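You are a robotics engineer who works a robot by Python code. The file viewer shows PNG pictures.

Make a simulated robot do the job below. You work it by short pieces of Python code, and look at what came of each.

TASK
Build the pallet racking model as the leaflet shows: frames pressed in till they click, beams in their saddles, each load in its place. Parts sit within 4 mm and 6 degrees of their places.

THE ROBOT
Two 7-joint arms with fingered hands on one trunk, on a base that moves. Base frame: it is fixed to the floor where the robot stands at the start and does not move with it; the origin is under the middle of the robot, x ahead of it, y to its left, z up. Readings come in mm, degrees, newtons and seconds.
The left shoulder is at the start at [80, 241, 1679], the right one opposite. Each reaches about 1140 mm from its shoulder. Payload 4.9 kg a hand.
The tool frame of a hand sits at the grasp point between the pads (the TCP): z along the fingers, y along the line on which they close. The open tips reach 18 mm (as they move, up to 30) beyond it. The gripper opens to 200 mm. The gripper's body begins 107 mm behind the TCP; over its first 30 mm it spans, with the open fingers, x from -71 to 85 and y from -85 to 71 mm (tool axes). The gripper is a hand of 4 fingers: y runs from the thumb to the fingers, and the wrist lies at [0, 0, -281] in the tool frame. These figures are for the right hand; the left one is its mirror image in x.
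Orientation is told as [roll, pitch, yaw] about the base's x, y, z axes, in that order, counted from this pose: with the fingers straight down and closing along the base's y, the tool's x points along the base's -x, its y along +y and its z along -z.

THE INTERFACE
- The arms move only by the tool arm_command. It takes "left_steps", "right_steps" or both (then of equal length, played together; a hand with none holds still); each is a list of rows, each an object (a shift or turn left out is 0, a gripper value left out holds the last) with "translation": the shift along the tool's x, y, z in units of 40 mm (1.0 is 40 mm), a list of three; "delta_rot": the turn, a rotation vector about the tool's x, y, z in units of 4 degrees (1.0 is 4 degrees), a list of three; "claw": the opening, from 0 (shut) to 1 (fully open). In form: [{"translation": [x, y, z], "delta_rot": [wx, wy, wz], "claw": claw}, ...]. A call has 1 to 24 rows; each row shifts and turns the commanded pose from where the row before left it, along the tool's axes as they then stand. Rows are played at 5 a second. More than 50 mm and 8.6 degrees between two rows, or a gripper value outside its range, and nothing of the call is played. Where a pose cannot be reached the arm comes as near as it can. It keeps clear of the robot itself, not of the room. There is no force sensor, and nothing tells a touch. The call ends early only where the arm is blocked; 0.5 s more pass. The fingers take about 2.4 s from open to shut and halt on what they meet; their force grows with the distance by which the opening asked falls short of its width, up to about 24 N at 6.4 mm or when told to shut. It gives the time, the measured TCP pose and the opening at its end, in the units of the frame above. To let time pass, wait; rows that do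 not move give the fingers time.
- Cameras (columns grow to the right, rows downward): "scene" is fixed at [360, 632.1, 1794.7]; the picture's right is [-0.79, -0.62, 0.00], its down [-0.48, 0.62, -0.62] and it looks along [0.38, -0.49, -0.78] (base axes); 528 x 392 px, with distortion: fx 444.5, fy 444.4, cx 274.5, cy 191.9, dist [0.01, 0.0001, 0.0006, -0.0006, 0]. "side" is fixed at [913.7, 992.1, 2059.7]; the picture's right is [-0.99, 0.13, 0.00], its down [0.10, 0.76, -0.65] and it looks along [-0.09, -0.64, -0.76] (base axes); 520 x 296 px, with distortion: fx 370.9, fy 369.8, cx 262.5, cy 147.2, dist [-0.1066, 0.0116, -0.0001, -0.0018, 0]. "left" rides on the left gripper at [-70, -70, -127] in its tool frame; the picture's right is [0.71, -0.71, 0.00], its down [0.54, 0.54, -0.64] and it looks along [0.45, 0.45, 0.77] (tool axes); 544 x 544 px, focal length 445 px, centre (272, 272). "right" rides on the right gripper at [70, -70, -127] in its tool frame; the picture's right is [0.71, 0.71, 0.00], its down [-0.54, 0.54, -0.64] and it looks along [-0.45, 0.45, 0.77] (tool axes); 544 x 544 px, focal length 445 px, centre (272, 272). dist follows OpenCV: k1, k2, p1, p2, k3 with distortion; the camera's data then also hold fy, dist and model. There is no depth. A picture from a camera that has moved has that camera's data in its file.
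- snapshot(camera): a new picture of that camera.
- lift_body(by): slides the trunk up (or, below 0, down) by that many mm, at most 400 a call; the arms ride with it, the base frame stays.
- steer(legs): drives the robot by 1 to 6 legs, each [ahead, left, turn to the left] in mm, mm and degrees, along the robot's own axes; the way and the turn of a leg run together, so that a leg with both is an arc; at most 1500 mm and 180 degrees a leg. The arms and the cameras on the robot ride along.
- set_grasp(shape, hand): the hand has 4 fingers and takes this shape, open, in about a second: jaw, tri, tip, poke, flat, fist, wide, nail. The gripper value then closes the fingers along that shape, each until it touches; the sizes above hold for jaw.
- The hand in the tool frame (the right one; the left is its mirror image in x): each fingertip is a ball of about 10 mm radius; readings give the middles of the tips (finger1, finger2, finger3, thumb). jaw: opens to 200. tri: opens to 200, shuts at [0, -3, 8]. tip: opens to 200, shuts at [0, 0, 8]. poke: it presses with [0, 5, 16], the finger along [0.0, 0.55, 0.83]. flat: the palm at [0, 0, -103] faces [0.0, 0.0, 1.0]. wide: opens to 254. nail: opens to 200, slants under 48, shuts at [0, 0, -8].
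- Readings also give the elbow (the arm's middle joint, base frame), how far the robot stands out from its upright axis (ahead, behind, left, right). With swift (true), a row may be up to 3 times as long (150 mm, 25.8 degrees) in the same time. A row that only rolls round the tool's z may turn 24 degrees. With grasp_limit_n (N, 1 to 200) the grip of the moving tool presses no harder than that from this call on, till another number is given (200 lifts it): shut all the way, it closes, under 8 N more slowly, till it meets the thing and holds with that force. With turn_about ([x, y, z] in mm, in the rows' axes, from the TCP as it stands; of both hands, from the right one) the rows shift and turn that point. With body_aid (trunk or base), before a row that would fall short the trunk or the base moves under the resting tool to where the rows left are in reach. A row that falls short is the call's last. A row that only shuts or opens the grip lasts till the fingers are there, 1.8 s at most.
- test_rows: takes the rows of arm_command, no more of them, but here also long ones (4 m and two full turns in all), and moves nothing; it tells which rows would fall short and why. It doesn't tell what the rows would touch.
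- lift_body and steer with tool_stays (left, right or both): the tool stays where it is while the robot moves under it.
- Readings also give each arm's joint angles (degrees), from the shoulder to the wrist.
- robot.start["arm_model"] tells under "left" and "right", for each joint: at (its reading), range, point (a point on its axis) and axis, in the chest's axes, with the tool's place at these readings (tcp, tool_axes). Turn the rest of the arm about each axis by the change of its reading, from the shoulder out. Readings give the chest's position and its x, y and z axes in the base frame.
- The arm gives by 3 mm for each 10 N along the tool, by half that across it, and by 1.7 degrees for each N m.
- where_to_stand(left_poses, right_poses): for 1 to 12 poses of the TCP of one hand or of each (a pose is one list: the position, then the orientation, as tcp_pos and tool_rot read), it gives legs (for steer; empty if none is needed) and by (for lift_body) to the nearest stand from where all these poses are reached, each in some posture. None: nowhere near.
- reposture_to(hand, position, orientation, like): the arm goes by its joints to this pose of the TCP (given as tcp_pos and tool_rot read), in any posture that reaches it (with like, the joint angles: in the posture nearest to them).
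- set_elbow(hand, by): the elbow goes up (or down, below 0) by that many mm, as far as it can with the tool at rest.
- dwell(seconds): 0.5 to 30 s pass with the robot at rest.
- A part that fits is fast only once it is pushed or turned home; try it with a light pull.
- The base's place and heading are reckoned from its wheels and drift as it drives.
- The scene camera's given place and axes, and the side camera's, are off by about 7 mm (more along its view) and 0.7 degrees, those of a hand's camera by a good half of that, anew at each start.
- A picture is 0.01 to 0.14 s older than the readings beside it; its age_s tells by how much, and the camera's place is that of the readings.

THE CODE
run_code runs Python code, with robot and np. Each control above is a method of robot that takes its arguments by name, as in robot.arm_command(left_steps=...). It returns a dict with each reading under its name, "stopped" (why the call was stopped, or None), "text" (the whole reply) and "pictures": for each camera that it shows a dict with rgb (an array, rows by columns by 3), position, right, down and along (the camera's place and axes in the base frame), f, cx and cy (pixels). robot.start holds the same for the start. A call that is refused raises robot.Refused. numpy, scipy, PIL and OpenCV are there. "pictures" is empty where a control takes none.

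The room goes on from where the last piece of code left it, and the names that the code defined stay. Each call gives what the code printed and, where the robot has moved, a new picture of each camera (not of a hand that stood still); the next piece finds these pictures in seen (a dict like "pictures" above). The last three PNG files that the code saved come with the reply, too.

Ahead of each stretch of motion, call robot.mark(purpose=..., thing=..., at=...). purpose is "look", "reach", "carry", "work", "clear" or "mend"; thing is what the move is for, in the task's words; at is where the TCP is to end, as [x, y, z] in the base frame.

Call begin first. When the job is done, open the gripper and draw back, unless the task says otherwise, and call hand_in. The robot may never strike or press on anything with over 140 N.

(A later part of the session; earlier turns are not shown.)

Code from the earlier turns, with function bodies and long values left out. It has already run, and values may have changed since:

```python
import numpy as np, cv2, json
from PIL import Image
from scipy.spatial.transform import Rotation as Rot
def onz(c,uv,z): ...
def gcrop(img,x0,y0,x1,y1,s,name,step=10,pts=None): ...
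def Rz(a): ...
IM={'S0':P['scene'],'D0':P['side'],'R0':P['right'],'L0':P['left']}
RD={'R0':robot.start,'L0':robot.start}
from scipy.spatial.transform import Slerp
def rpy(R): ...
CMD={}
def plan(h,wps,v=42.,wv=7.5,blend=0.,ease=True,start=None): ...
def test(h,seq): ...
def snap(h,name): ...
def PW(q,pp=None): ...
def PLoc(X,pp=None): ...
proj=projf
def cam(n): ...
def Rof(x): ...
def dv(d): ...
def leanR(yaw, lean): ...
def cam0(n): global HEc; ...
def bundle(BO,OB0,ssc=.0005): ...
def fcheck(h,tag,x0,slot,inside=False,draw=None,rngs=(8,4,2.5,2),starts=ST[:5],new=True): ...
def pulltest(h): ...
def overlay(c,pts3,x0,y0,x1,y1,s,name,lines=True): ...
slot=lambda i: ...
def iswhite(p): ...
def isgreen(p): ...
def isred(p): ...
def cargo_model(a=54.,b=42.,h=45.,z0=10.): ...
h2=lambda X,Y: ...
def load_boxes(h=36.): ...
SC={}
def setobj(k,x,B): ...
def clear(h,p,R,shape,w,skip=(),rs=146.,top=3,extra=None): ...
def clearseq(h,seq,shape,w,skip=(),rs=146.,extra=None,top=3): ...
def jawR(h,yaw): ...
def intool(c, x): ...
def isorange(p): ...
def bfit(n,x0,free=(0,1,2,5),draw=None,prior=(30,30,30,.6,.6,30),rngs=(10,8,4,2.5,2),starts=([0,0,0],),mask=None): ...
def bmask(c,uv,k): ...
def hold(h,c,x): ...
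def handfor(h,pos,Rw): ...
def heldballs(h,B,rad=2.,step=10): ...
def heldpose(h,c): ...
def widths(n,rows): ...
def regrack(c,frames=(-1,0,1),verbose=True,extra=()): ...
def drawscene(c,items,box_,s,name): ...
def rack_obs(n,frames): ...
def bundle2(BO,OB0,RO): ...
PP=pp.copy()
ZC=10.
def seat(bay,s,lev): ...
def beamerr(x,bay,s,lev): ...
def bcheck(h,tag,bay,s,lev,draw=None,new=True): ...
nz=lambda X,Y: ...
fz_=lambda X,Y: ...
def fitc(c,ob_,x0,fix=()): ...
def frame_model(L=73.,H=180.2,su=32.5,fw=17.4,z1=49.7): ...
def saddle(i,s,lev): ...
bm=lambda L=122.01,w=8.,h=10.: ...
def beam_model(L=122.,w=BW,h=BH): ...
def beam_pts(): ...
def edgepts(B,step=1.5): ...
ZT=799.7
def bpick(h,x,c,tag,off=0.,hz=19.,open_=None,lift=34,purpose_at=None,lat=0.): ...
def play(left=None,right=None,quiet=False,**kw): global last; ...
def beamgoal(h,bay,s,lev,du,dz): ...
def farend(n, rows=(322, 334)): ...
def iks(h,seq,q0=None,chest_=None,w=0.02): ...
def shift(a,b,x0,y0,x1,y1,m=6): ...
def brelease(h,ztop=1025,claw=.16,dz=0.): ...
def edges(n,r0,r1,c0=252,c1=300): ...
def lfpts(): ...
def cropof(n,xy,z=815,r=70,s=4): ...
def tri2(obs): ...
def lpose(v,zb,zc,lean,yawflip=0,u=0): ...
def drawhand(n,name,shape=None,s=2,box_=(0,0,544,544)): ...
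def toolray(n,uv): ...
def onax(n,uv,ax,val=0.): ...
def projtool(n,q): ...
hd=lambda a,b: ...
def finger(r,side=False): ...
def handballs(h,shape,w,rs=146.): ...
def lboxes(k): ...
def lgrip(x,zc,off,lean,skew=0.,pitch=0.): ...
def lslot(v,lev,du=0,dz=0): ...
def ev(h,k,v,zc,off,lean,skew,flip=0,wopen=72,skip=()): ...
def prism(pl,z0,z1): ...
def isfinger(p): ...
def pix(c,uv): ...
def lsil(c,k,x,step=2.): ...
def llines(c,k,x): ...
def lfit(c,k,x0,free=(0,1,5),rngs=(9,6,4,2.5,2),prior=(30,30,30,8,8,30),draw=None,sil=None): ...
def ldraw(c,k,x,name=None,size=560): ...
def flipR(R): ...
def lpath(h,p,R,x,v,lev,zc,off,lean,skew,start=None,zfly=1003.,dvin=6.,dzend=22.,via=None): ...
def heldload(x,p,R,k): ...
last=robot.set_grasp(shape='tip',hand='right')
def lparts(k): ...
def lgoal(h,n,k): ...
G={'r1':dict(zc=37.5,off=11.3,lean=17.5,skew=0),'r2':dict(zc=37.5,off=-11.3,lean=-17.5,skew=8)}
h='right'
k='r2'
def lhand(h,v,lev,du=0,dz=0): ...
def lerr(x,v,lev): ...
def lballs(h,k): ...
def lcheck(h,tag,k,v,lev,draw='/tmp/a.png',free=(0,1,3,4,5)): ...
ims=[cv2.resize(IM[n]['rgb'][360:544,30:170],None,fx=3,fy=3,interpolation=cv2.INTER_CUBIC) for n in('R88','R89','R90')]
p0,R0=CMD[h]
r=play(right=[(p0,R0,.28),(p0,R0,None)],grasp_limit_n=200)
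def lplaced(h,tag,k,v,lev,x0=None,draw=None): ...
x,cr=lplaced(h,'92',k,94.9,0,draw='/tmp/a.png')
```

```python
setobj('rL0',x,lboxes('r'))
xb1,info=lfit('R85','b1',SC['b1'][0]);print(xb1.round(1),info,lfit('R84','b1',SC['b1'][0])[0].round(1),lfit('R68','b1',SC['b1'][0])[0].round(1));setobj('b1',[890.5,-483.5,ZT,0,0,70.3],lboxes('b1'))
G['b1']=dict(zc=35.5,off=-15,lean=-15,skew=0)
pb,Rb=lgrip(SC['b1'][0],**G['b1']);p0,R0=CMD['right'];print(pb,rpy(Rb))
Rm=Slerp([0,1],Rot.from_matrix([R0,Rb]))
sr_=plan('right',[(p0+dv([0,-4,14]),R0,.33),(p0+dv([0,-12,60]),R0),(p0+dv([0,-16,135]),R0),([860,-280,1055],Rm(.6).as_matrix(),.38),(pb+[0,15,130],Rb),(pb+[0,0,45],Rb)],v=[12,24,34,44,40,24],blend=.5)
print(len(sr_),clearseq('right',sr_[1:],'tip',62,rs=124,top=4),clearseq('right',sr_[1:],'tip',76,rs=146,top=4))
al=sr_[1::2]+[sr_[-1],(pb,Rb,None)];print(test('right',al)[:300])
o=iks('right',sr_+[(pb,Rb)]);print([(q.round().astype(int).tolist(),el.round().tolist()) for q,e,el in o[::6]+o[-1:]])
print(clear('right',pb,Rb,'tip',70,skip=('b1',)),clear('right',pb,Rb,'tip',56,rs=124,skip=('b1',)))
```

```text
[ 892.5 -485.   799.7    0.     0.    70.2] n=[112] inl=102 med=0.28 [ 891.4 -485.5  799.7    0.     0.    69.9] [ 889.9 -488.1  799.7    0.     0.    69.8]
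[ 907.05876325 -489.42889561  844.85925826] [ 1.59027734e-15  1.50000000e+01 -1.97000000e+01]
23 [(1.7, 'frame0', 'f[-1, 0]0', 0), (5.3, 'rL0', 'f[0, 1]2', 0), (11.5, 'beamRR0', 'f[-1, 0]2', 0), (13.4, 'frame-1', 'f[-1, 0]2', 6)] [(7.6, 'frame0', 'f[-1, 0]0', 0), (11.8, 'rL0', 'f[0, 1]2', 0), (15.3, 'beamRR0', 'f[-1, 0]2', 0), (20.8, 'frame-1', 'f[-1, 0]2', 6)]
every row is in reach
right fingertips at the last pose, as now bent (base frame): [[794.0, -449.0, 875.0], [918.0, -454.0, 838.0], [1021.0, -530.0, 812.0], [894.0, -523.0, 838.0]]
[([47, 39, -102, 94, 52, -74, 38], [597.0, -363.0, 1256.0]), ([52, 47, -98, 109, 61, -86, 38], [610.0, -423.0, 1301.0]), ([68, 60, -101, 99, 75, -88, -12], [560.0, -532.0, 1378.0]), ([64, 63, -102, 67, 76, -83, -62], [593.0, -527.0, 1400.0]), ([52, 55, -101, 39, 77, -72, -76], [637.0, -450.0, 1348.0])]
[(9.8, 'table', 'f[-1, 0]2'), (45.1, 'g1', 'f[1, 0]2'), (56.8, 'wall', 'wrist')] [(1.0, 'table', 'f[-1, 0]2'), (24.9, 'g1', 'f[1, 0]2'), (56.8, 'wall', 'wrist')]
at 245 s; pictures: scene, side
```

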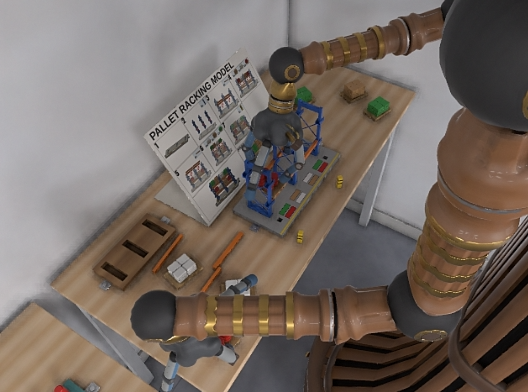

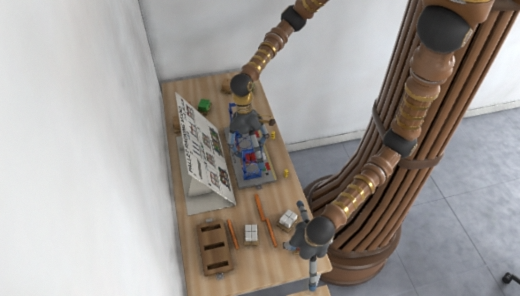

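```python
r=play(right=sr_[:6]);print(r['right_fingertips'])
robot.mark(purpose='reach',thing='brown load',at=pb.tolist())
r=play(right=sr_[6:]);print(r['right_fingertips'])
snap('right','R93');xb1,info=lfit('R93','b1',SC['b1'][0],draw='/tmp/b.png');print(xb1.round(1),info)
h='left';k='r1';pl=CMD[h][0]+[.6,-.5,-1.2];Rl=CMD[h][1]
robot.mark(purpose='reach',thing='red load',at=pl.tolist())
r=play(left=[(pl,Rl,None),(pl,Rl,.2),(pl,Rl,None)],grasp_limit_n=4.5);print(r['left_fingertips'])
robot.mark(purpose='carry',thing='red load',at=lgrip(lslot(-94.9,0),**G['r1'])[0].tolist())
r=play(left=[(pl+[0,0,z],Rl,None) for z in(2,6,13,22)]);print(r['left_fingertips'])
snap(h,'L93');c_=cam('L93')
x,info=lfit('L93',k,SC[k][0]+[0,0,21.7+(c_['tp']-CMD[h][0])[2],0,0,0],free=(0,1,3,4,5),draw='/tmp/a.png');print(x.round(1).tolist(),info,'contact in load',((c_['tp']+c_['tR']@[0,0,ZC]-x[:3])@Rof(x)).round(1));hold(h,c_,x)
```

```text
t=246.4 r cmd [832.9, 26.9, 1053.3] err [-0.1, -0.4, 0.9] [-0.1, -0.2, 0.2] w 75.7 el [613, -399, 1287] q [49, 45, -98, 110, 57, -85, 45]
[[140.5, 0.1, -7.6], [-0.3, 48.5, 8.3], [-145.9, -0.5, -12.5], [-0.1, -47.3, 8.1]]
 t=250.8 r cmd [907.1, -489.4, 889.9] err [1.0, 0.2, 0.8] [-0.1, -0.2, -0.1] w 76.0 el [612, -491, 1368] q [58, 59, -103, 53, 76, -76, -70]
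[[140.5, 0.1, -7.6], [-0.3, 48.5, 8.3], [-145.9, -0.5, -12.5], [-0.1, -47.3, 8.1]]
[ 890.5 -481.7  799.7    0.     0.    70.3] n=[90] inl=91 med=0.28
 t=252.5 l cmd [681.9, 439.9, 845.7] err [-0.6, -1.4, -0.0] [0.4, -0.0, -0.2] w 48.1 el [354, 272, 1165] q [39, -10, -1, 99, 14, -100, -38]
[[-129.7, -0.3, -2.4], [-0.1, 33.4, 8.2], [131.5, 0.7, -2.4], [0.7, -32.2, 8.0]]
 t=253.9 l cmd [681.9, 439.9, 867.7] err [-2.0, -2.0, -0.8] [0.0, 0.1, 0.1] w 48.1 el [355, 270, 1164] q [39, -10, 0, 102, 14, -103, -37]
[[-124.4, -0.5, 2.9], [-0.1, 33.4, 8.2], [124.2, -0.4, 2.7], [0.7, -32.2, 8.0]]
[680.3, 424.6, 819.6, 1.4, 1.1, -0.8] n=[183] inl=136 med=0.52 contact in load [-0.8 11.1 36.5]
at 254 s; pictures: scene, right, left, side, b.png, a.png
```

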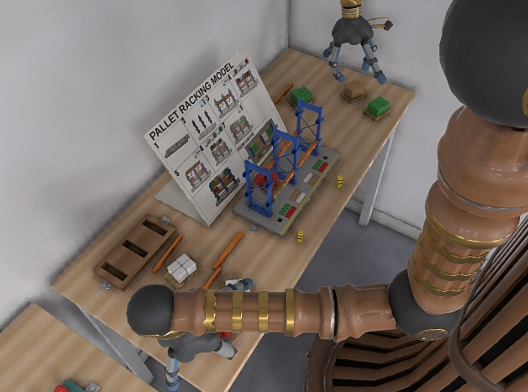

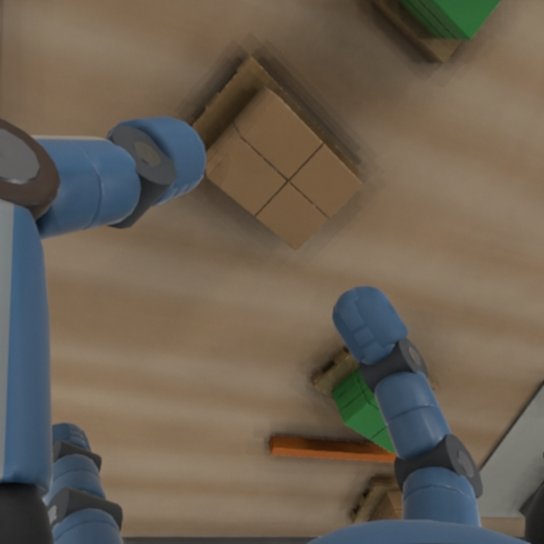

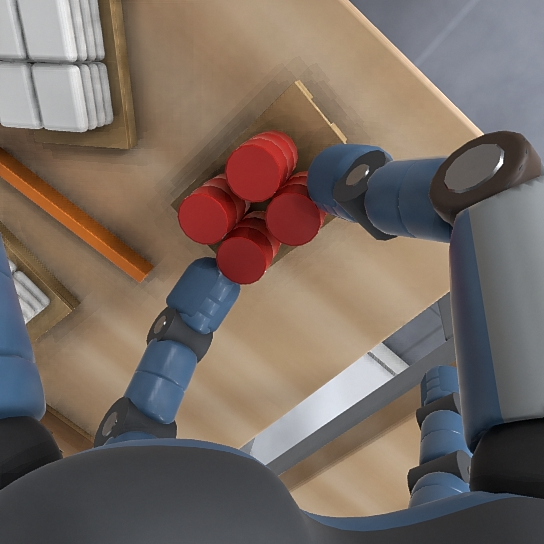

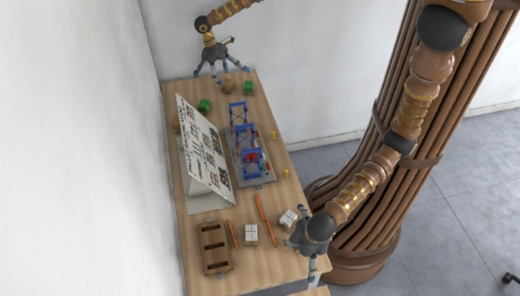

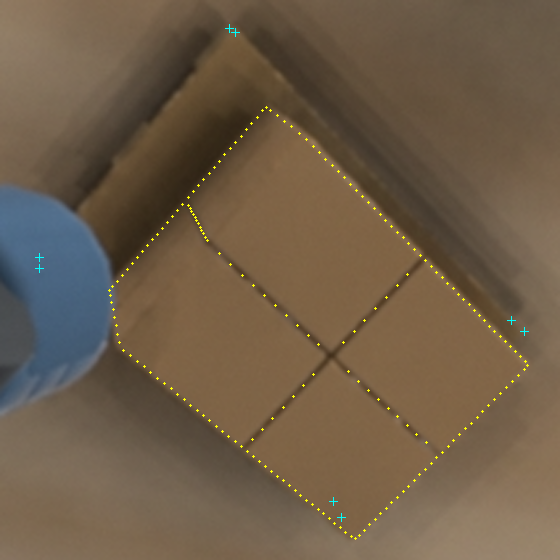

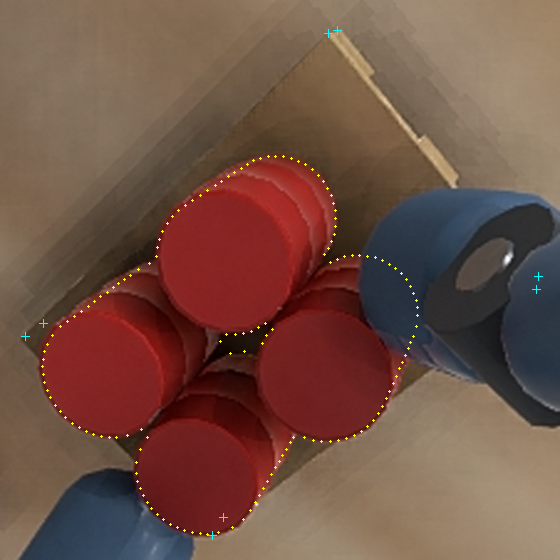

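```python
setobj('b1',xb1,lboxes('b1'))
def lhand(h,v,lev,du=0,dz=0,roll=0.,yaw=0.):
    s=lslot(v,lev,du,dz);return handfor(h,s[:3],Rz(s[5]+yaw)@Rot.from_euler('x',roll,degrees=True).as_matrix()@Rz(180 if globals().get('LFLIP') else 0))
LFLIP=0;p0,R0=CMD[h]
for roll in(0,-2,-3,-4):
    g,Rg=lhand(h,-94.9,0,0,.5+26.7*np.sin(np.radians(-roll)),roll);print(roll,rpy(Rg).round(1),[clear(h,g,Rg,'tip',48,rs=rs,skip=(k,),top=3) for rs in(124,)])
g,Rg=lhand(h,-94.9+10,0,0,14,-3);top=lhand(h,-94.9+13,0,0,130,-3)[0]
sq=plan(h,[(p0+[6,-4,40],R0),([790,330,1000],R0),([820,215,top[2]+2],Rg),(top,Rg),(g+dv([0,3,40]),Rg),(g,Rg)],v=[22,36,36,40,26,16],blend=.55)
print(len(sq),clearseq(h,sq,'tip',46,rs=124,skip=(k,'table'),extra=lballs(h,k),top=5))
print(test(h,sq[1::2]+sq[-1:])[:200])
```

```text
0 [  1.1 -19.  -83.5] [[(1.1, 'frame0', 'f[1, 0]0'), (9.2, 'frame-1', 'f[-1, 0]0'), (17.9, 'beamLF0', 'f[1, 0]2')]]
-2 [  1.1 -21.  -83.5] [[(4.4, 'frame0', 'f[1, 0]0'), (8.9, 'frame-1', 'f[-1, 0]0'), (17.6, 'beamLF0', 'f[1, 0]2')]]
-3 [  1.1 -22.  -83.5] [[(6.2, 'frame0', 'f[1, 0]0'), (9.1, 'frame-1', 'f[-1, 0]0'), (17.5, 'beamLF0', 'f[1, 0]2')]]
-4 [  1.1 -23.  -83.5] [[(7.9, 'frame0', 'f[1, 0]0'), (8.9, 'frame-1', 'f[-1, 0]1'), (17.3, 'beamLF0', 'f[1, 0]2')]]
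25 [(5.0, 'frame1', 'f[1, 0]2', 16), (8.8, 'frame-1', 'held', 21), (10.8, 'rL0', 'f[1, 0]2', 24), (12.7, 'beamRR0', 'held', 24), (12.8, 'beamRF0', 'held', 24)]
every row is in reach
left fingertips at the last pose, as now bent (base frame): [[865.0, -216.0, 979.0], [884.0, -99.0, 928.0], [838.0, 13.0, 886.0], [819.0, -107.0, 927.0]]
at 254 s; pictures: scene, side
```

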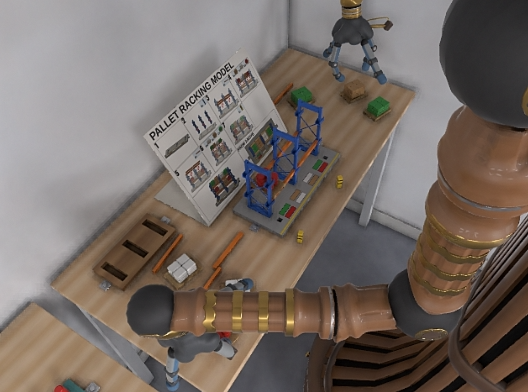

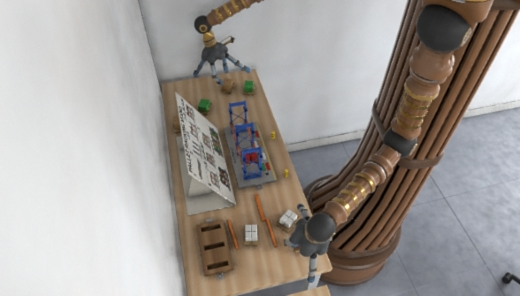

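```python
g,Rg=lhand(h,-94.9+9,0,0,13,-2.5);top=lhand(h,-94.9+13,0,0,137,-2.5)[0]
sq=plan(h,[(p0+[6,-4,40],R0),([790,330,1000],R0),([820,215,top[2]],Rg),(top,Rg),(g+dv([0,4,40]),Rg),(g,Rg)],v=[22,36,36,40,26,16],blend=.55)
print(clearseq(h,sq,'tip',46,rs=124,skip=(k,'table'),extra=lballs(h,k),top=3))
r=play(left=sq);print(r['left_fingertips']);del SC[k]
x,cr=lcheck(h,'94',k,-94.9,0)
```

```text
[(8.8, 'frame-1', 'held', 21), (11.8, 'rL0', 'f[1, 0]2', 24), (11.9, 'beamRR0', 'held', 24)]
 t=257.6 l cmd [828.1, 130.6, 1059.9] err [0.6, -0.7, -2.1] [0.0, 0.2, 0.1] w 48.1 el [426, 289, 1163] q [17, 1, -24, 117, 22, -110, 24]
 t=261.0 l cmd [850.3, -102.1, 935.9] err [0.3, 0.3, -0.6] [0.1, 0.1, 0.1] w 48.1 el [508, 264, 1181] q [0, 12, -39, 89, 22, -82, 47]
[[-124.4, -0.5, 2.9], [-0.1, 33.4, 8.2], [124.2, -0.4, 2.7], [0.7, -32.2, 8.0]]
  rack [163, 313, 388, 0] [0.02, 0.01, -0.68, 0.01, 0.02, -0.11] [0.2, 0.62, 0.51]
L94 fit [0.9, 9.9, 11.2, -1.0, 0.1, -0.3] n=[178] inl=134 med=0.54 | by hold [0.9, 9.2, 11.2, -2.4, 0.1, 0.0]
  rs [124.4 124.2] [(11.1, 'frame-1', 'f[-1, 0]1'), (11.2, 'rL0', 'f[1, 0]2')]
at 261 s; pictures: scene, left, side, a.png
```

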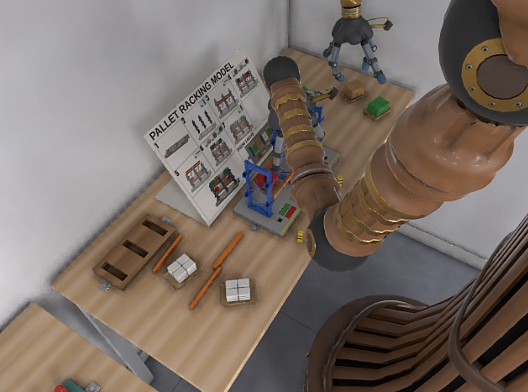

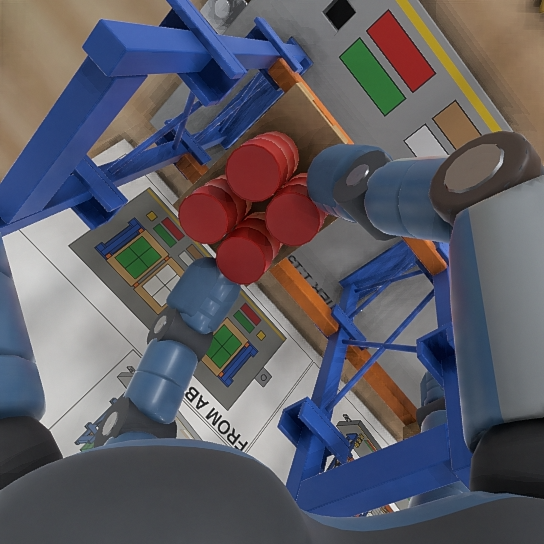

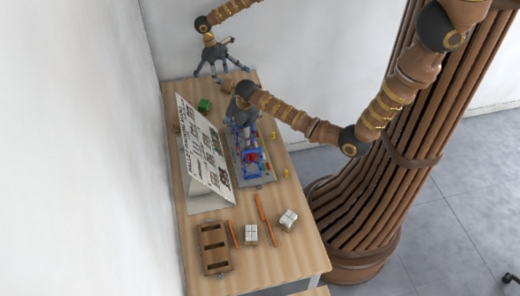

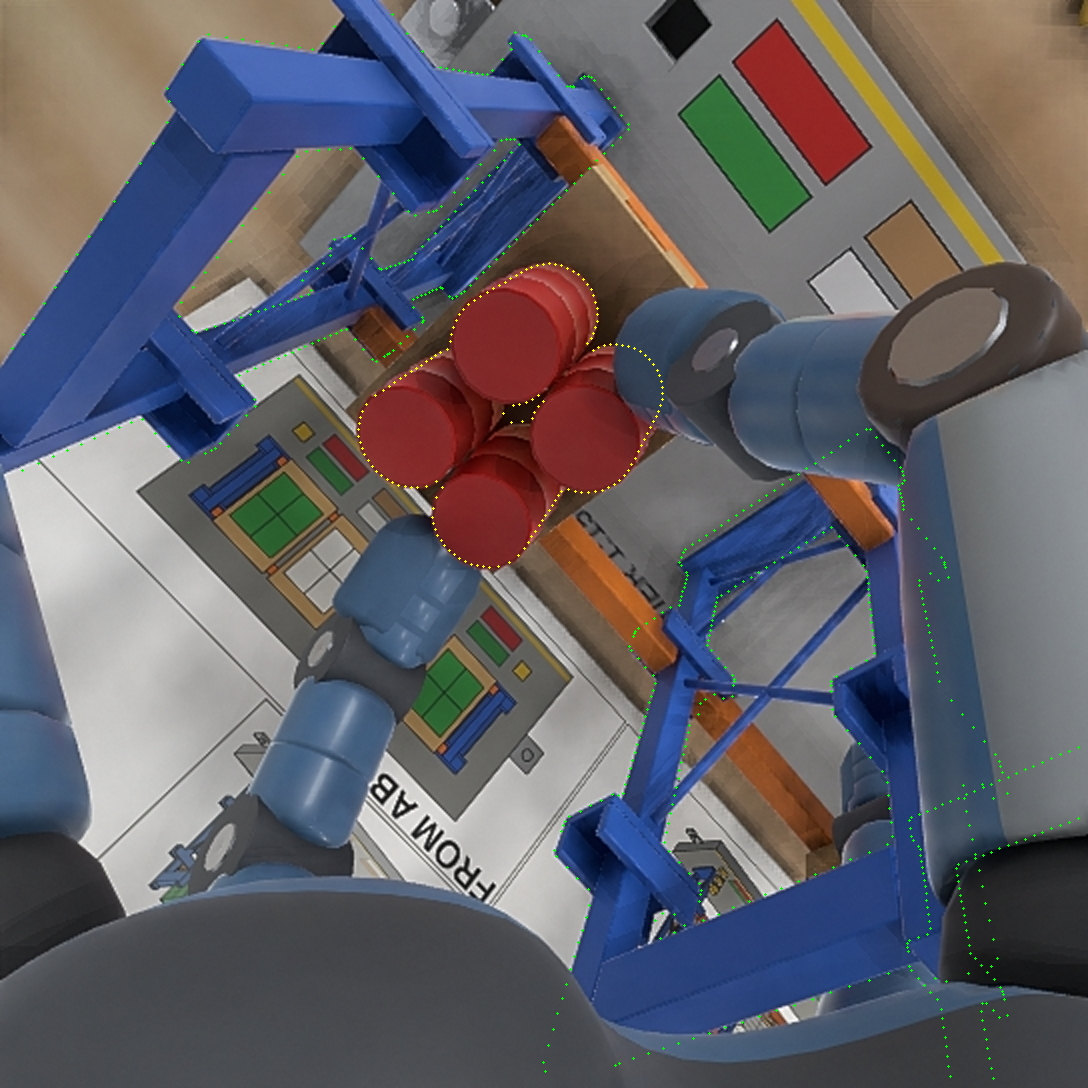

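```python
hold(h,cr,x)
def lset(h,cr,x,v,lev,roll,dz,du=0.,fr=((.3,.1),(.7,.3),(.95,.6),(1,.85),(1,1))):
    p0,R0=CMD[h];g,Rg=lhand(h,v,lev,du,dz,roll);M=Rg@cr['tR'].T;Rg=M@R0;d=g-cr['tp'];sl=Slerp([0,1],Rot.from_matrix([R0,Rg]))
    print('final',clear(h,g,Rg,'tip',last[h+'_grip_width'],rs=np.abs(np.array(last[h+'_fingertips'])[[0,2],0]).min(),top=2))
    return play(**{h:[(p0+d*[f1,f1,f2],sl(f1).as_matrix(),None) for f1,f2 in fr]})
r=lset(h,cr,x,-94.9,0,-2,1.2);print(r['left_fingertips'])
x,cr=lcheck(h,'95',k,-94.9,0,draw=None);print('true-cmd',((cr['tp']-CMD[h][0])@Rz(PP[3])).round(1))
```

```text
final [(6.0, 'frame0', 'f[1, 0]0'), (8.9, 'frame-1', 'f[-1, 0]0')]
 t=262.2 l cmd [850.4, -111.4, 925.6] err [1.8, -0.5, -1.3] [-0.1, 0.2, 0.3] w 48.1 el [512, 263, 1179] q [-1, 13, -39, 87, 22, -79, 47]
[[-124.4, -0.5, 2.9], [-0.1, 33.4, 8.2], [124.2, -0.4, 2.7], [0.7, -32.2, 8.0]]
  rack [142, 297, 373, 0] [-0.27, 0.54, -0.36, -0.04, -0.06, -0.13] [0.19, 0.42, 0.42]
L95 fit [0.8, -0.3, 1.0, -2.1, -0.1, 0.1] n=[180] inl=128 med=0.51 | by hold [0.8, -0.5, 1.0, -2.2, 0.0, 0.1]
  rs [124.4 124.2] [(5.8, 'frame0', 'f[1, 0]0'), (8.8, 'frame-1', 'f[-1, 0]0')]
true-cmd [ 1.8 -0.2 -2.1]
at 262 s; pictures: scene, left, side
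```

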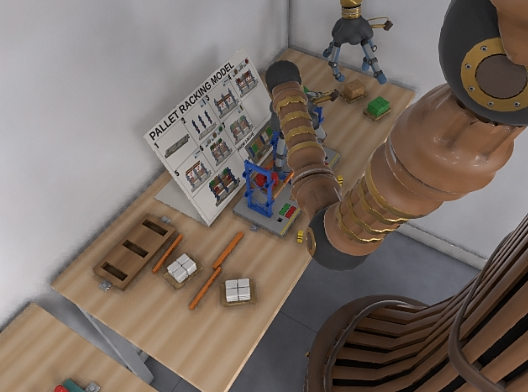

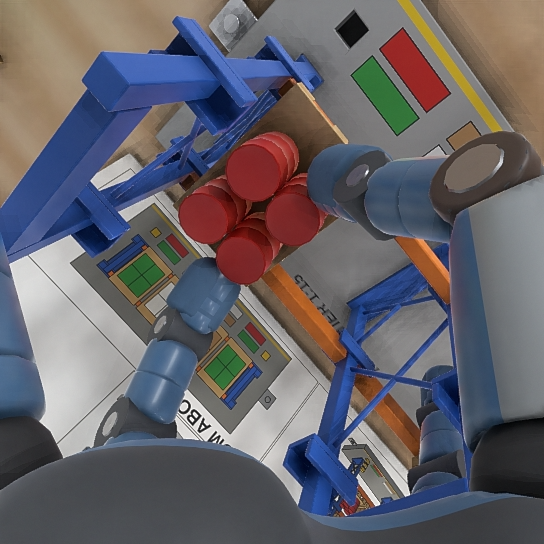

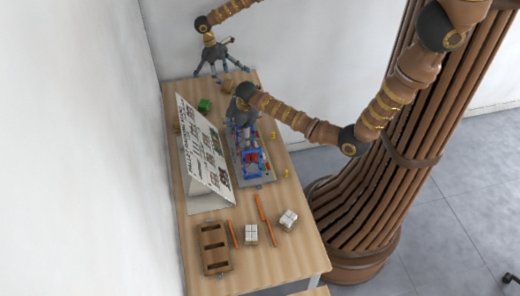

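```python
p0,R0=CMD[h]
robot.mark(purpose='clear',thing='red load',at=(p0+[0,0,130]).tolist())
r=play(left=[(p0,R0,.28),(p0,R0,None)],grasp_limit_n=200);print(r['left_fingertips'])
x,cr=lplaced(h,'96',k,-94.9,0);setobj('rR0',x,lboxes('r'))
G['w1']=dict(zc=29,off=14.5,lean=12,skew=0)
pw,Rw=lgrip(SC['w1'][0],**G['w1']);print(pw,rpy(Rw),clear(h,pw,Rw,'tip',70,skip=('w1',)),clear(h,pw,Rw,'tip',56,rs=122,skip=('w1',)))
Rm=Slerp([0,1],Rot.from_matrix([R0,Rw]))
sl_=plan(h,[(p0+dv([0,2,14]),R0,.29),(p0+dv([0,10,60]),R0,.38),(p0+dv([0,16,138]),R0),([835,150,1062],Rm(.45).as_matrix()),(pw+[0,-30,150],Rw),(pw+[0,0,45],Rw)],v=[12,24,34,44,40,26],blend=.5)
print(len(sl_),clearseq(h,sl_[:2],'tip',56,rs=124,top=3),clearseq(h,sl_[2:],'tip',62,rs=124,top=4),clearseq(h,sl_[2:],'tip',76,rs=146,top=4))
```

```text
t=263.7 l cmd [850.4, -111.4, 925.6] err [1.7, -0.5, -0.9] [-0.2, 0.1, 0.3] w 55.1 el [512, 263, 1179] q [-1, 13, -39, 87, 22, -79, 47]
[[-145.1, 0.3, -12.6], [0.3, 37.3, 8.6], [145.3, -0.1, -12.7], [0.2, -37.5, 8.1]]
  rack [133, 290, 374, 0] [-0.09, 0.34, -0.38, 0.02, -0.02, -0.14] [0.06, 0.44, 0.31]
L96 on beams [-0.1, 0.5, 0.0, 0.0, 0.0, 0.0] n=[198] inl=147 med=0.45 | free [-0.3, 0.2, 1.8, -0.5, -1.7, -0.4] n=[208] inl=154 med=0.34
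[846.28147485 358.61613715 838.48147601] [-3.18055468e-15 -1.20000000e+01 -4.90000000e+00] [(8.5, 'w2', 'f[1, 0]1'), (11.0, 'table', 'f[1, 0]2'), (28.6, 'B3', 'f[0, -1]2')] [(-6.0, 'w2', 'f[1, 0]2'), (0.4, 'table', 'f[1, 0]2'), (31.6, 'B3', 'f[0, -1]2')]
22 [(2.7, 'rR0', 'f[0, 1]2', 0), (6.9, 'frame0', 'f[1, 0]0', 0), (12.4, 'frame-1', 'f[-1, 0]1', 0)] [(12.6, 'frame0', 'f[1, 0]0', 0), (13.6, 'frame1', 'f[1, 0]2', 5), (16.8, 'w2', 'f[1, 0]2', 19), (17.5, 'rR0', 'f[0, 1]2', 0)] [(0.8, 'rL0', 'f[1, 0]2', 0), (19.7, 'frame0', 'f[1, 0]0', 0), (19.9, 'frame1', 'f[1, 0]2', 5), (22.0, 'rR0', 'f[0, 1]2', 0)]
at 264 s; pictures: scene, left, side
```

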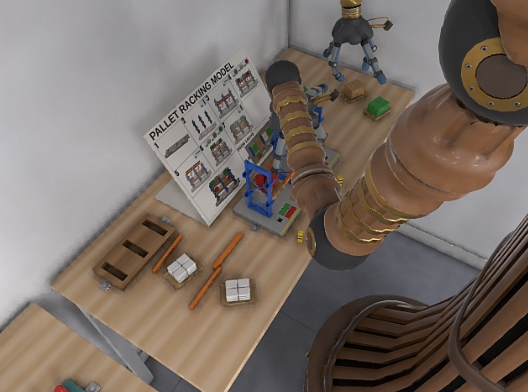

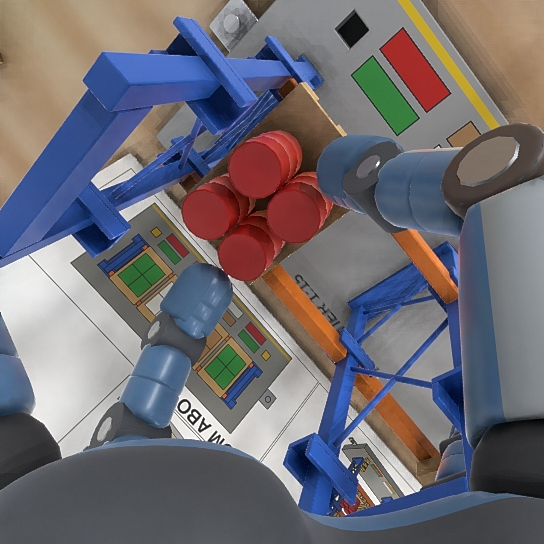

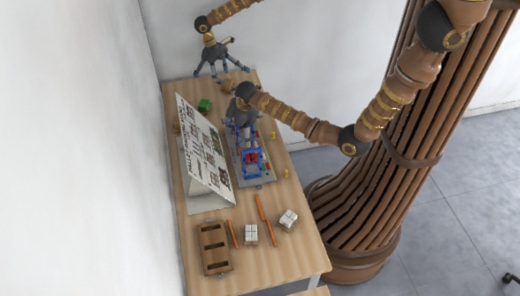

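```python
print(clear(h,cr['tp'],cr['tR'],'tip',56,rs=145.3,top=4),PLoc((cr['tp']+cr['tR']@[145.3,-.1,-12.7])[None]).round(1),PLoc(SC['rL0'][0][None,:3]).round(1))
S96=seen['scene']['rgb'].copy()
gcrop(cr['rgb'],380,380,520,544,6,'/tmp/a.png',pts=proj(cr,SC['rL0'][0][:3]+prism([(40,-26.7),(-40,-26.7),(20,-26.7)],0,8)@Rof(SC['rL0'][0]).T))
for skew in(0,-4,-7,-10):
    p_,R_=lgrip(SC['w1'][0],29,14.5,12,skew);print(skew,[clear(h,p_,R_,'tip',56,rs=rs,skip=('w1','table'),top=1) for rs in(146,132,120)])
xw2,info=lfit('L86','w2',SC['w2'][0]);print(xw2.round(1),info,lfit('L85','w2',SC['w2'][0])[0].round(1))
```

```text
[(-3.3, 'rL0', 'f[1, 0]2'), (3.9, 'rR0', 'f[0, -1]2'), (8.2, 'frame0', 'f[1, 0]0'), (17.2, 'beamLF0', 'f[1, 0]2')] [[-1.2 60.1 65.9]] [[ 0.2 93.4 63.6]]
0 [[(8.5, 'w2', 'f[1, 0]1')], [(1.5, 'w2', 'f[1, 0]2')], [(-5.5, 'w2', 'f[1, 0]2')]]
-4 [[(16.3, 'w2', 'f[1, 0]1')], [(6.9, 'w2', 'f[1, 0]2')], [(1.9, 'w2', 'f[1, 0]2')]]
-7 [[(22.5, 'w2', 'f[1, 0]1')], [(12.1, 'w2', 'f[1, 0]2')], [(8.0, 'w2', 'f[1, 0]2')]]
-10 [[(27.8, 'B3', 'f[0, -1]2')], [(17.9, 'w2', 'f[1, 0]2')], [(14.2, 'w2', 'f[1, 0]2')]]
[719.2 315.6 799.7   0.    0.   44.8] n=[46, 70] inl=86 med=0.46 [718.4 315.6 799.7   0.    0.   44.2]
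at 264 s; pictures: a.png
```

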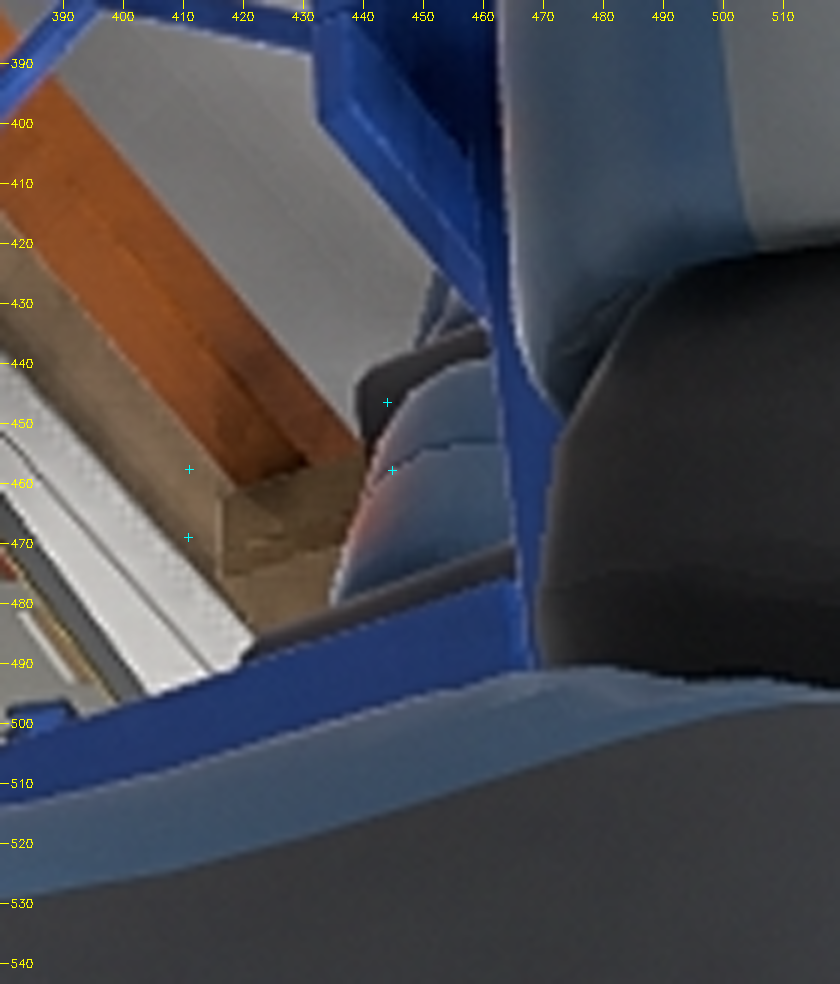

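```python
print('corner now',PLoc(onz(cr,np.array([[416,462.]]),PP[2]+63.6)).round(1),'before',PLoc((SC['rL0'][0][:3]+Rof(SC['rL0'][0])@[40,-26.7,0])[None]).round(1))
setobj('w2',[718.5,316.5,ZT,0,0,44.6],lboxes('w2'))
sq=[(p0+dv([0,-1.5,1.5]),R0,None),(p0+dv([0,-1.5,10]),R0,None)]+plan(h,[(p0+dv([0,4,60]),R0,.36),(p0+dv([0,16,138]),R0)],v=[24,34],start=(p0+dv([0,-1.5,10]),R0))
print(clearseq(h,sq[2:],'tip',62,rs=145,top=3))
r=play(left=sq)
snap(h,'L97');cr=regrack(cam('L97'));ims=[]
for kk,vv in(('rR0',-94.9),('rL0',94.9)):
    try:
        x,info=lfit(cr,'r',SC[kk][0],free=(0,1,5),rngs=(6,4,2.5,2));print(kk,lerr(x,vv,0),info);ims.append(ldraw(cr,'r',x))
    except Exception as e_: print(kk,e_)
Image.fromarray(np.hstack(ims)).save('/tmp/a.png')
```

```text
corner now [[38.5 68.9 63.6]] before [[39.1 65.2 63.6]]
[(-0.7, 'rL0', 'f[1, 0]2', 0), (8.5, 'rR0', 'f[0, 1]2', 0), (11.8, 'frame0', 'f[1, 0]0', 0)]
 t=266.0 l cmd [848.5, -95.5, 1063.6] err [1.4, 0.1, -1.9] [-0.2, 0.1, 0.3] w 71.3 el [531, 270, 1188] q [1, 15, -39, 104, 24, -97, 53]
  rack [167, 308, 321, 90] [-1.12, 0.68, 0.84, 0.0, -0.09, -0.11] [0.1, 0.39, 0.41, 0.25]
rR0 [-0.5  0.6  0.   0.   0.   0.1] n=[96] inl=86 med=0.31
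rL0 [ 0.1  3.2  0.   0.   0.  -2. ] n=[53] inl=45 med=0.48
at 266 s; pictures: scene, left, side, a.png
```

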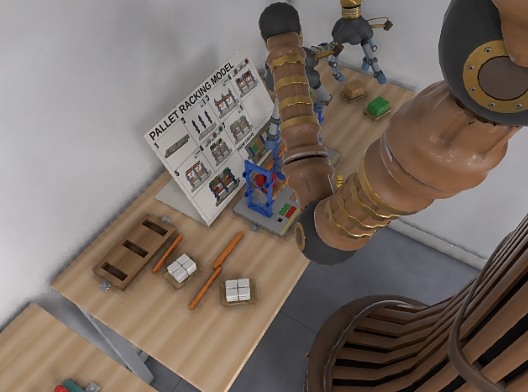

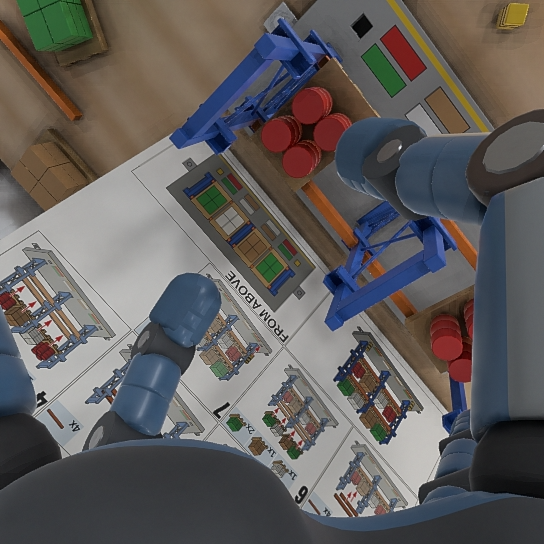

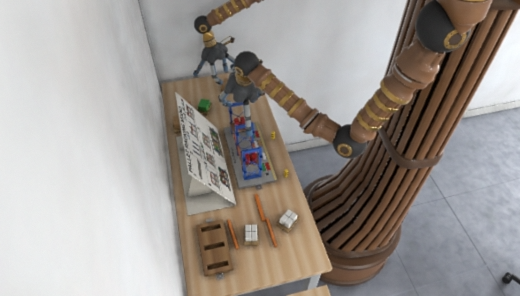

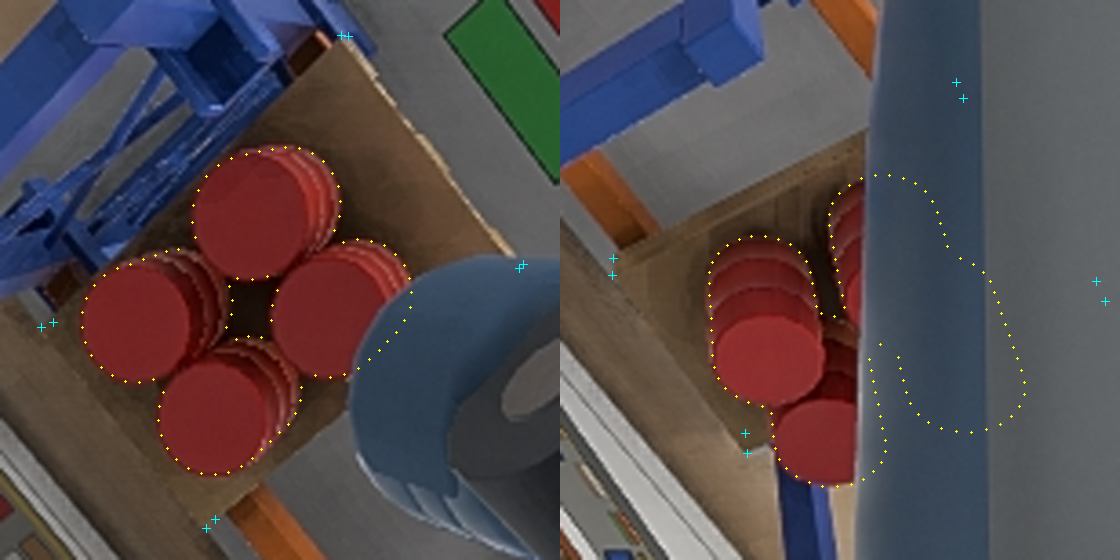

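```python
xl,Bl=SC['leaflet']
def rectleaf(n,y0,y1,z0,z1,s=8):
    c_=cam(n);yy,zz=np.meshgrid(np.arange(y1,y0,-1/s),np.arange(z1,z0,-1/s));W=xl[:3]+np.c_[np.zeros(yy.size),yy.ravel(),zz.ravel()]@Rof(xl).T
    uv=proj(c_,W).reshape(yy.shape+(2,)).astype(np.float32);return cv2.remap(c_['rgb'],uv[...,0],uv[...,1],cv2.INTER_CUBIC)
I=np.vstack([rectleaf(n,-205,-65,8,78,9) for n in('R12','L95')]);print(I.shape)
for X in range(0,I.shape[1],50): cv2.line(I,(X,0),(X,10),(255,0,255),1);cv2.putText(I,str(X),(X-10,22),0,.35,(255,0,255),1)
Image.fromarray(I).save('/tmp/a.png')
```

```text
(1260, 1260, 3)
at 266 s; pictures: a.png
```

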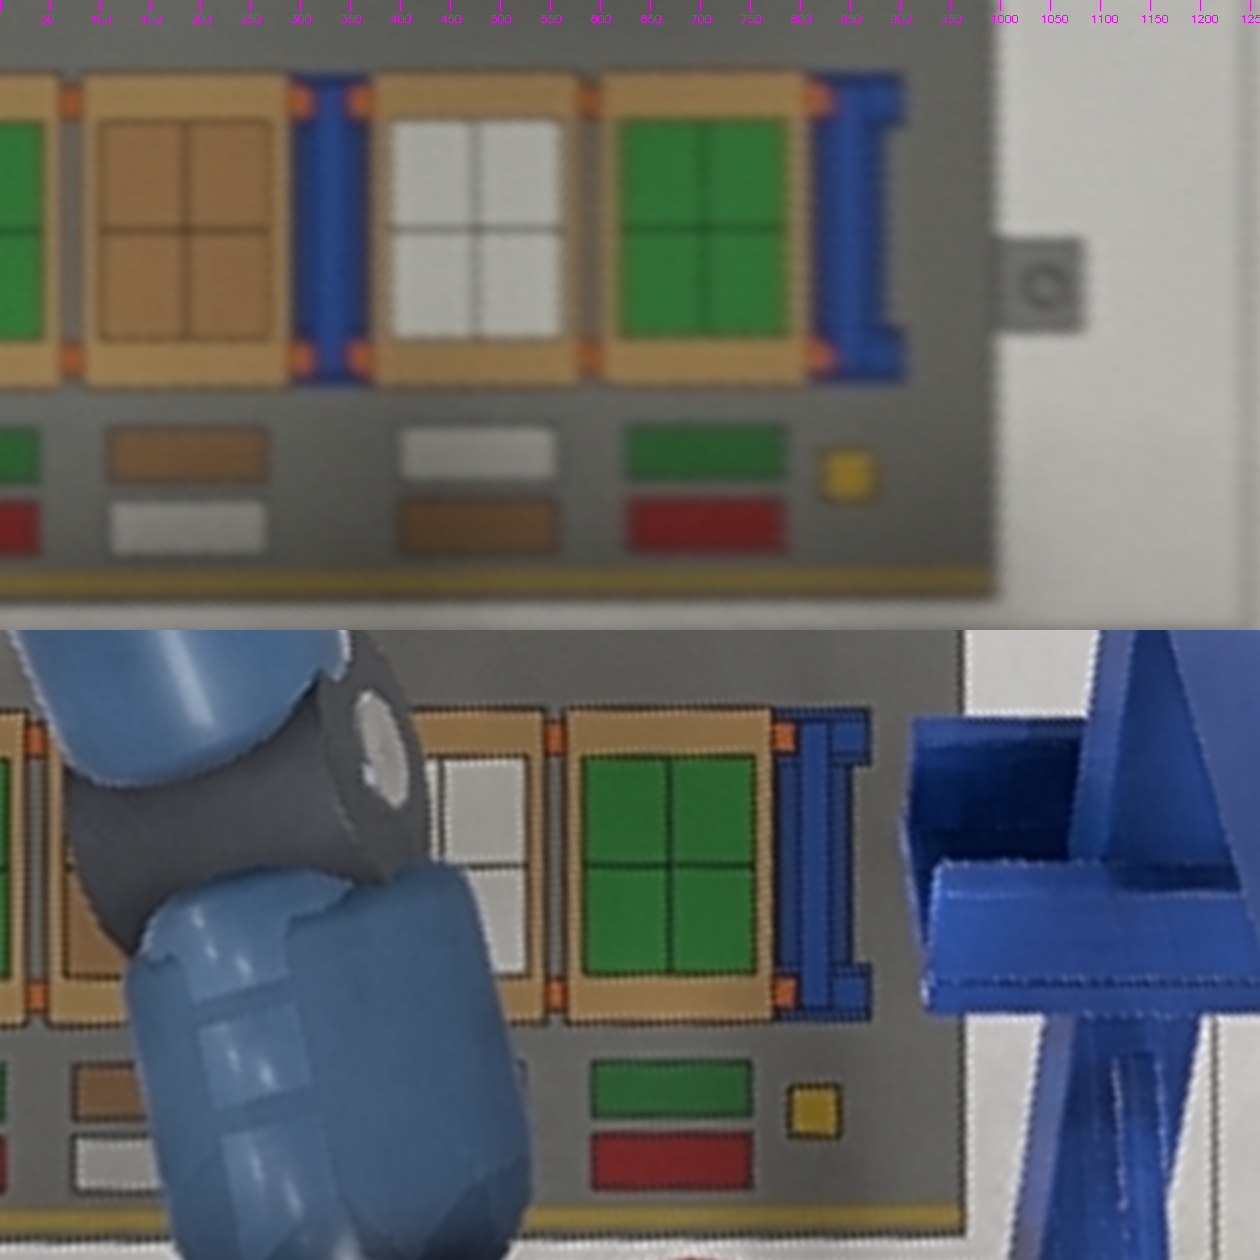

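```python
xr=lslot(97.8,0);xr[5]-=2.;setobj('rL0',xr,lboxes('r'))
for lean in(-15,-16,-17,-18,-20):
  for skew in(0,):
    o=[]
    for x_,rss in((xr,(146,132)),(lslot(95,0),(146,132,124))):
        p_,R_=lgrip(x_,37,-12.5,lean,skew);o.append([[(d,kk) for d,kk,_ in clear(h,p_,R_,'tip',54,rs=rs,skip=('rL0',),top=2)] for rs in rss])
    print(lean,o[0],'\n    ',o[1])
```

```text
-15 [[(1.1, 'frame0'), (2.5, 'rR0')], [(-2.5, 'frame0'), (13.3, 'rR0')]] 
     [[(2.6, 'rR0'), (3.8, 'frame0')], [(0.2, 'frame0'), (10.5, 'rR0')], [(-1.6, 'frame0'), (9.9, 'frame1')]]
-16 [[(1.7, 'frame0'), (2.5, 'rR0')], [(-1.6, 'frame0'), (13.1, 'rR0')]] 
     [[(1.3, 'rR0'), (4.1, 'frame0')], [(1.2, 'frame0'), (10.3, 'rR0')], [(-0.6, 'frame0'), (9.3, 'frame1')]]
-17 [[(0.6, 'rR0'), (2.1, 'frame0')], [(-0.9, 'frame0'), (13.2, 'rR0')]] 
     [[(-1.0, 'rR0'), (4.8, 'frame0')], [(1.8, 'frame0'), (10.3, 'rR0')], [(0.3, 'frame0'), (8.8, 'frame1')]]
-18 [[(-1.0, 'rR0'), (2.8, 'frame0')], [(-0.1, 'frame0'), (13.5, 'rR0')]] 
     [[(-3.0, 'rR0'), (5.3, 'frame0')], [(2.7, 'frame0'), (10.6, 'rR0')], [(1.2, 'frame0'), (8.4, 'frame1')]]
-20 [[(-2.1, 'rR0'), (4.0, 'frame0')], [(1.6, 'frame0'), (13.6, 'beamRF0')]] 
     [[(-5.0, 'rR0'), (6.7, 'frame0')], [(4.4, 'frame0'), (11.7, 'rR0')], [(3.2, 'frame0'), (8.1, 'frame1')]]
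at 266 s; pictures: none, as the robot has not moved
```

```python
p0,R0=CMD[h];R1=leanR(PP[3]+8,16)
G['w1']['skew']=-5;pw,Rw=lgrip(SC['w1'][0],**G['w1'])
robot.mark(purpose='reach',thing='white load',at=pw.tolist())
sq=plan(h,[([835,50,1058],R1,.38)],v=40);print(clearseq(h,sq,'tip',72,rs=145))
r=play(left=sq);snap(h,'L98');cr=regrack(cam('L98'))
x,info=lfit(cr,'r',SC['rL0'][0],free=(0,1,5),rngs=(6,4,2.5,2),draw='/tmp/a.png');print(lerr(x,94.9,0),info)
```

```text
[(23.2, 'frame1', 'f[1, 0]2', 1), (50.4, 'frame0', 'f[0, -1]2', 2), (83.7, 'frame-1', 'f[0, -1]2', 0)]
 t=267.5 l cmd [835.0, 50.0, 1058.0] err [1.0, 0.8, -1.1] [-0.2, -0.1, 0.3] w 75.2 el [460, 282, 1166] q [11, 5, -34, 114, 17, -108, 44]
  rack [170, 205, 296] [0.05, 0.72, 0.01, -0.04, -0.09, -0.09] [0.06, 0.25, 0.43]
[-0.3  2.8  0.   0.   0.  -2.3] n=[88] inl=69 med=0.21
at 267 s; pictures: scene, left, side, a.png
```

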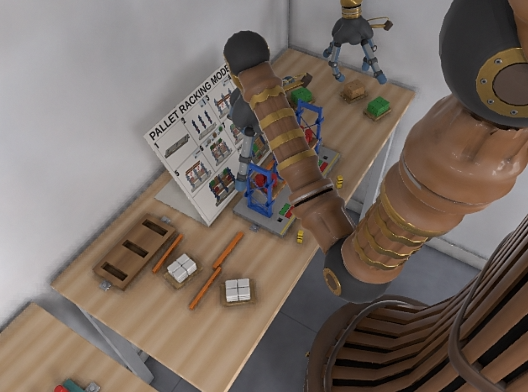

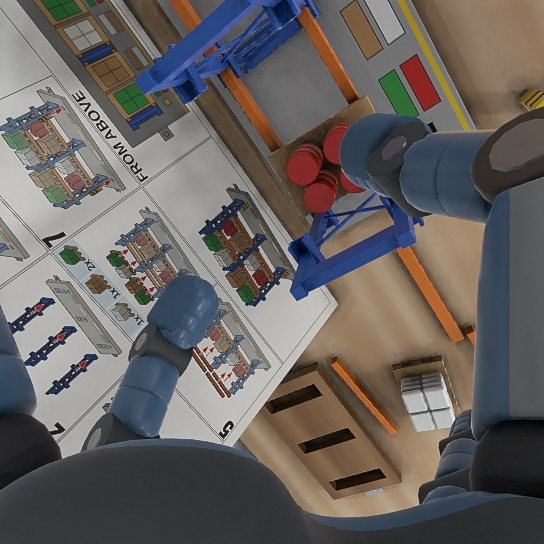

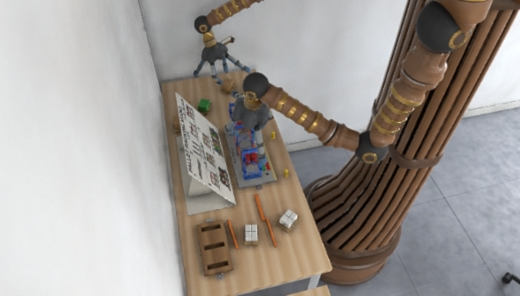

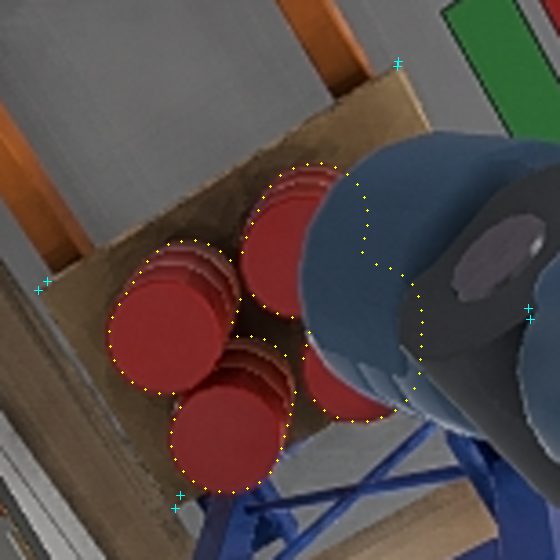

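```python
setobj('rL0',x,lboxes('r'));print('true-cmd',((cr['tp']-CMD[h][0])@Rz(PP[3])).round(1))
xw_ref,info=lfit(cr,'w1',SC['w1'][0]);xB1_ref,info2,_=bfit(cr,SC['B1'][0],free=(0,1,5),rngs=(5,3,2));print(xw_ref.round(1),info,xB1_ref.round(1),info2)
tipv=np.array(last['left_fingertips'][0]);print(tipv)
Rk=leanR(PP[3],5)
def pokeat(u,v,z): return PW(np.array([[u,v,z]]))[0]-Rk@tipv
sq=plan(h,[(pokeat(-2,130,232),Rk),(pokeat(-2,160,200),Rk),(pokeat(-2,158,95),Rk),(pokeat(-2,146,67),Rk)],v=[40,30,34,18],blend=.45)
print(len(sq),clearseq(h,sq,'tip',75,rs=145,top=4),clear(h,pokeat(-2,131.9,66),Rk,'tip',75,rs=145,top=4))
robot.mark(purpose='mend',thing='red load',at=pokeat(-2,131.9,66).tolist())
r=play(left=sq);print(r['left_fingertips'])
snap(h,'L99');c_=cam('L99');xw,info=lfit(c_,'w1',SC['w1'][0]);xB,info2,_=bfit(c_,SC['B1'][0],free=(0,1,5),rngs=(5,3,2));print(xw.round(1),info,xB.round(1),info2)
print('tip by reading',PLoc((c_['tp']+c_['tR']@np.array(r['left_fingertips'][0]))[None]).round(1))
```

```text
true-cmd [ 1.3  1.3 -1. ]
[863.3 361.2 799.7   0.    0.   86.5] n=[37, 90] inl=116 med=0.30 [930.7 344.5 799.7   0.    0.   10.8] score=148 n=[158] med=0.10px sig=[0.05, 0.12, 0.0, 0.0, 0.0, 0.08]
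[-1.462e+02  1.000e-01 -1.310e+01]
13 [(12.5, 'rL0', 'f[-1, 0]2', 12), (13.6, 'frame1', 'f[-1, 0]2', 12), (22.9, 'beamLF0', 'f[-1, 0]2', 12), (27.3, 'beamLR0', 'f[-1, 0]2', 12)] [(-1.6, 'rL0', 'f[-1, 0]2'), (13.4, 'frame1', 'f[-1, 0]2'), (16.7, 'beamLF0', 'f[-1, 0]2'), (21.8, 'beamLR0', 'f[-1, 0]2')]
 t=270.5 l cmd [807.4, 255.4, 855.2] err [-0.5, 0.8, -1.6] [0.2, 0.1, 0.1] w 75.3 el [387, 278, 1158] q [21, -5, -21, 97, 3, -92, 6]
[[-146.2, 0.1, -13.1], [-0.6, 46.8, 8.6], [145.5, 0.5, -12.2], [0.3, -48.5, 8.2]]
[863.8 361.1 799.7   0.    0.   85.1] n=[72, 100] inl=138 med=0.40 [929.5 343.7 799.7   0.    0.   10.8] score=88 n=[101] med=0.18px sig=[0.07, 0.15, 0.0, 0.0, 0.0, 0.12]
tip by reading [[ -1.7 146.6  65.4]]
at 270 s; pictures: scene, left, side
```

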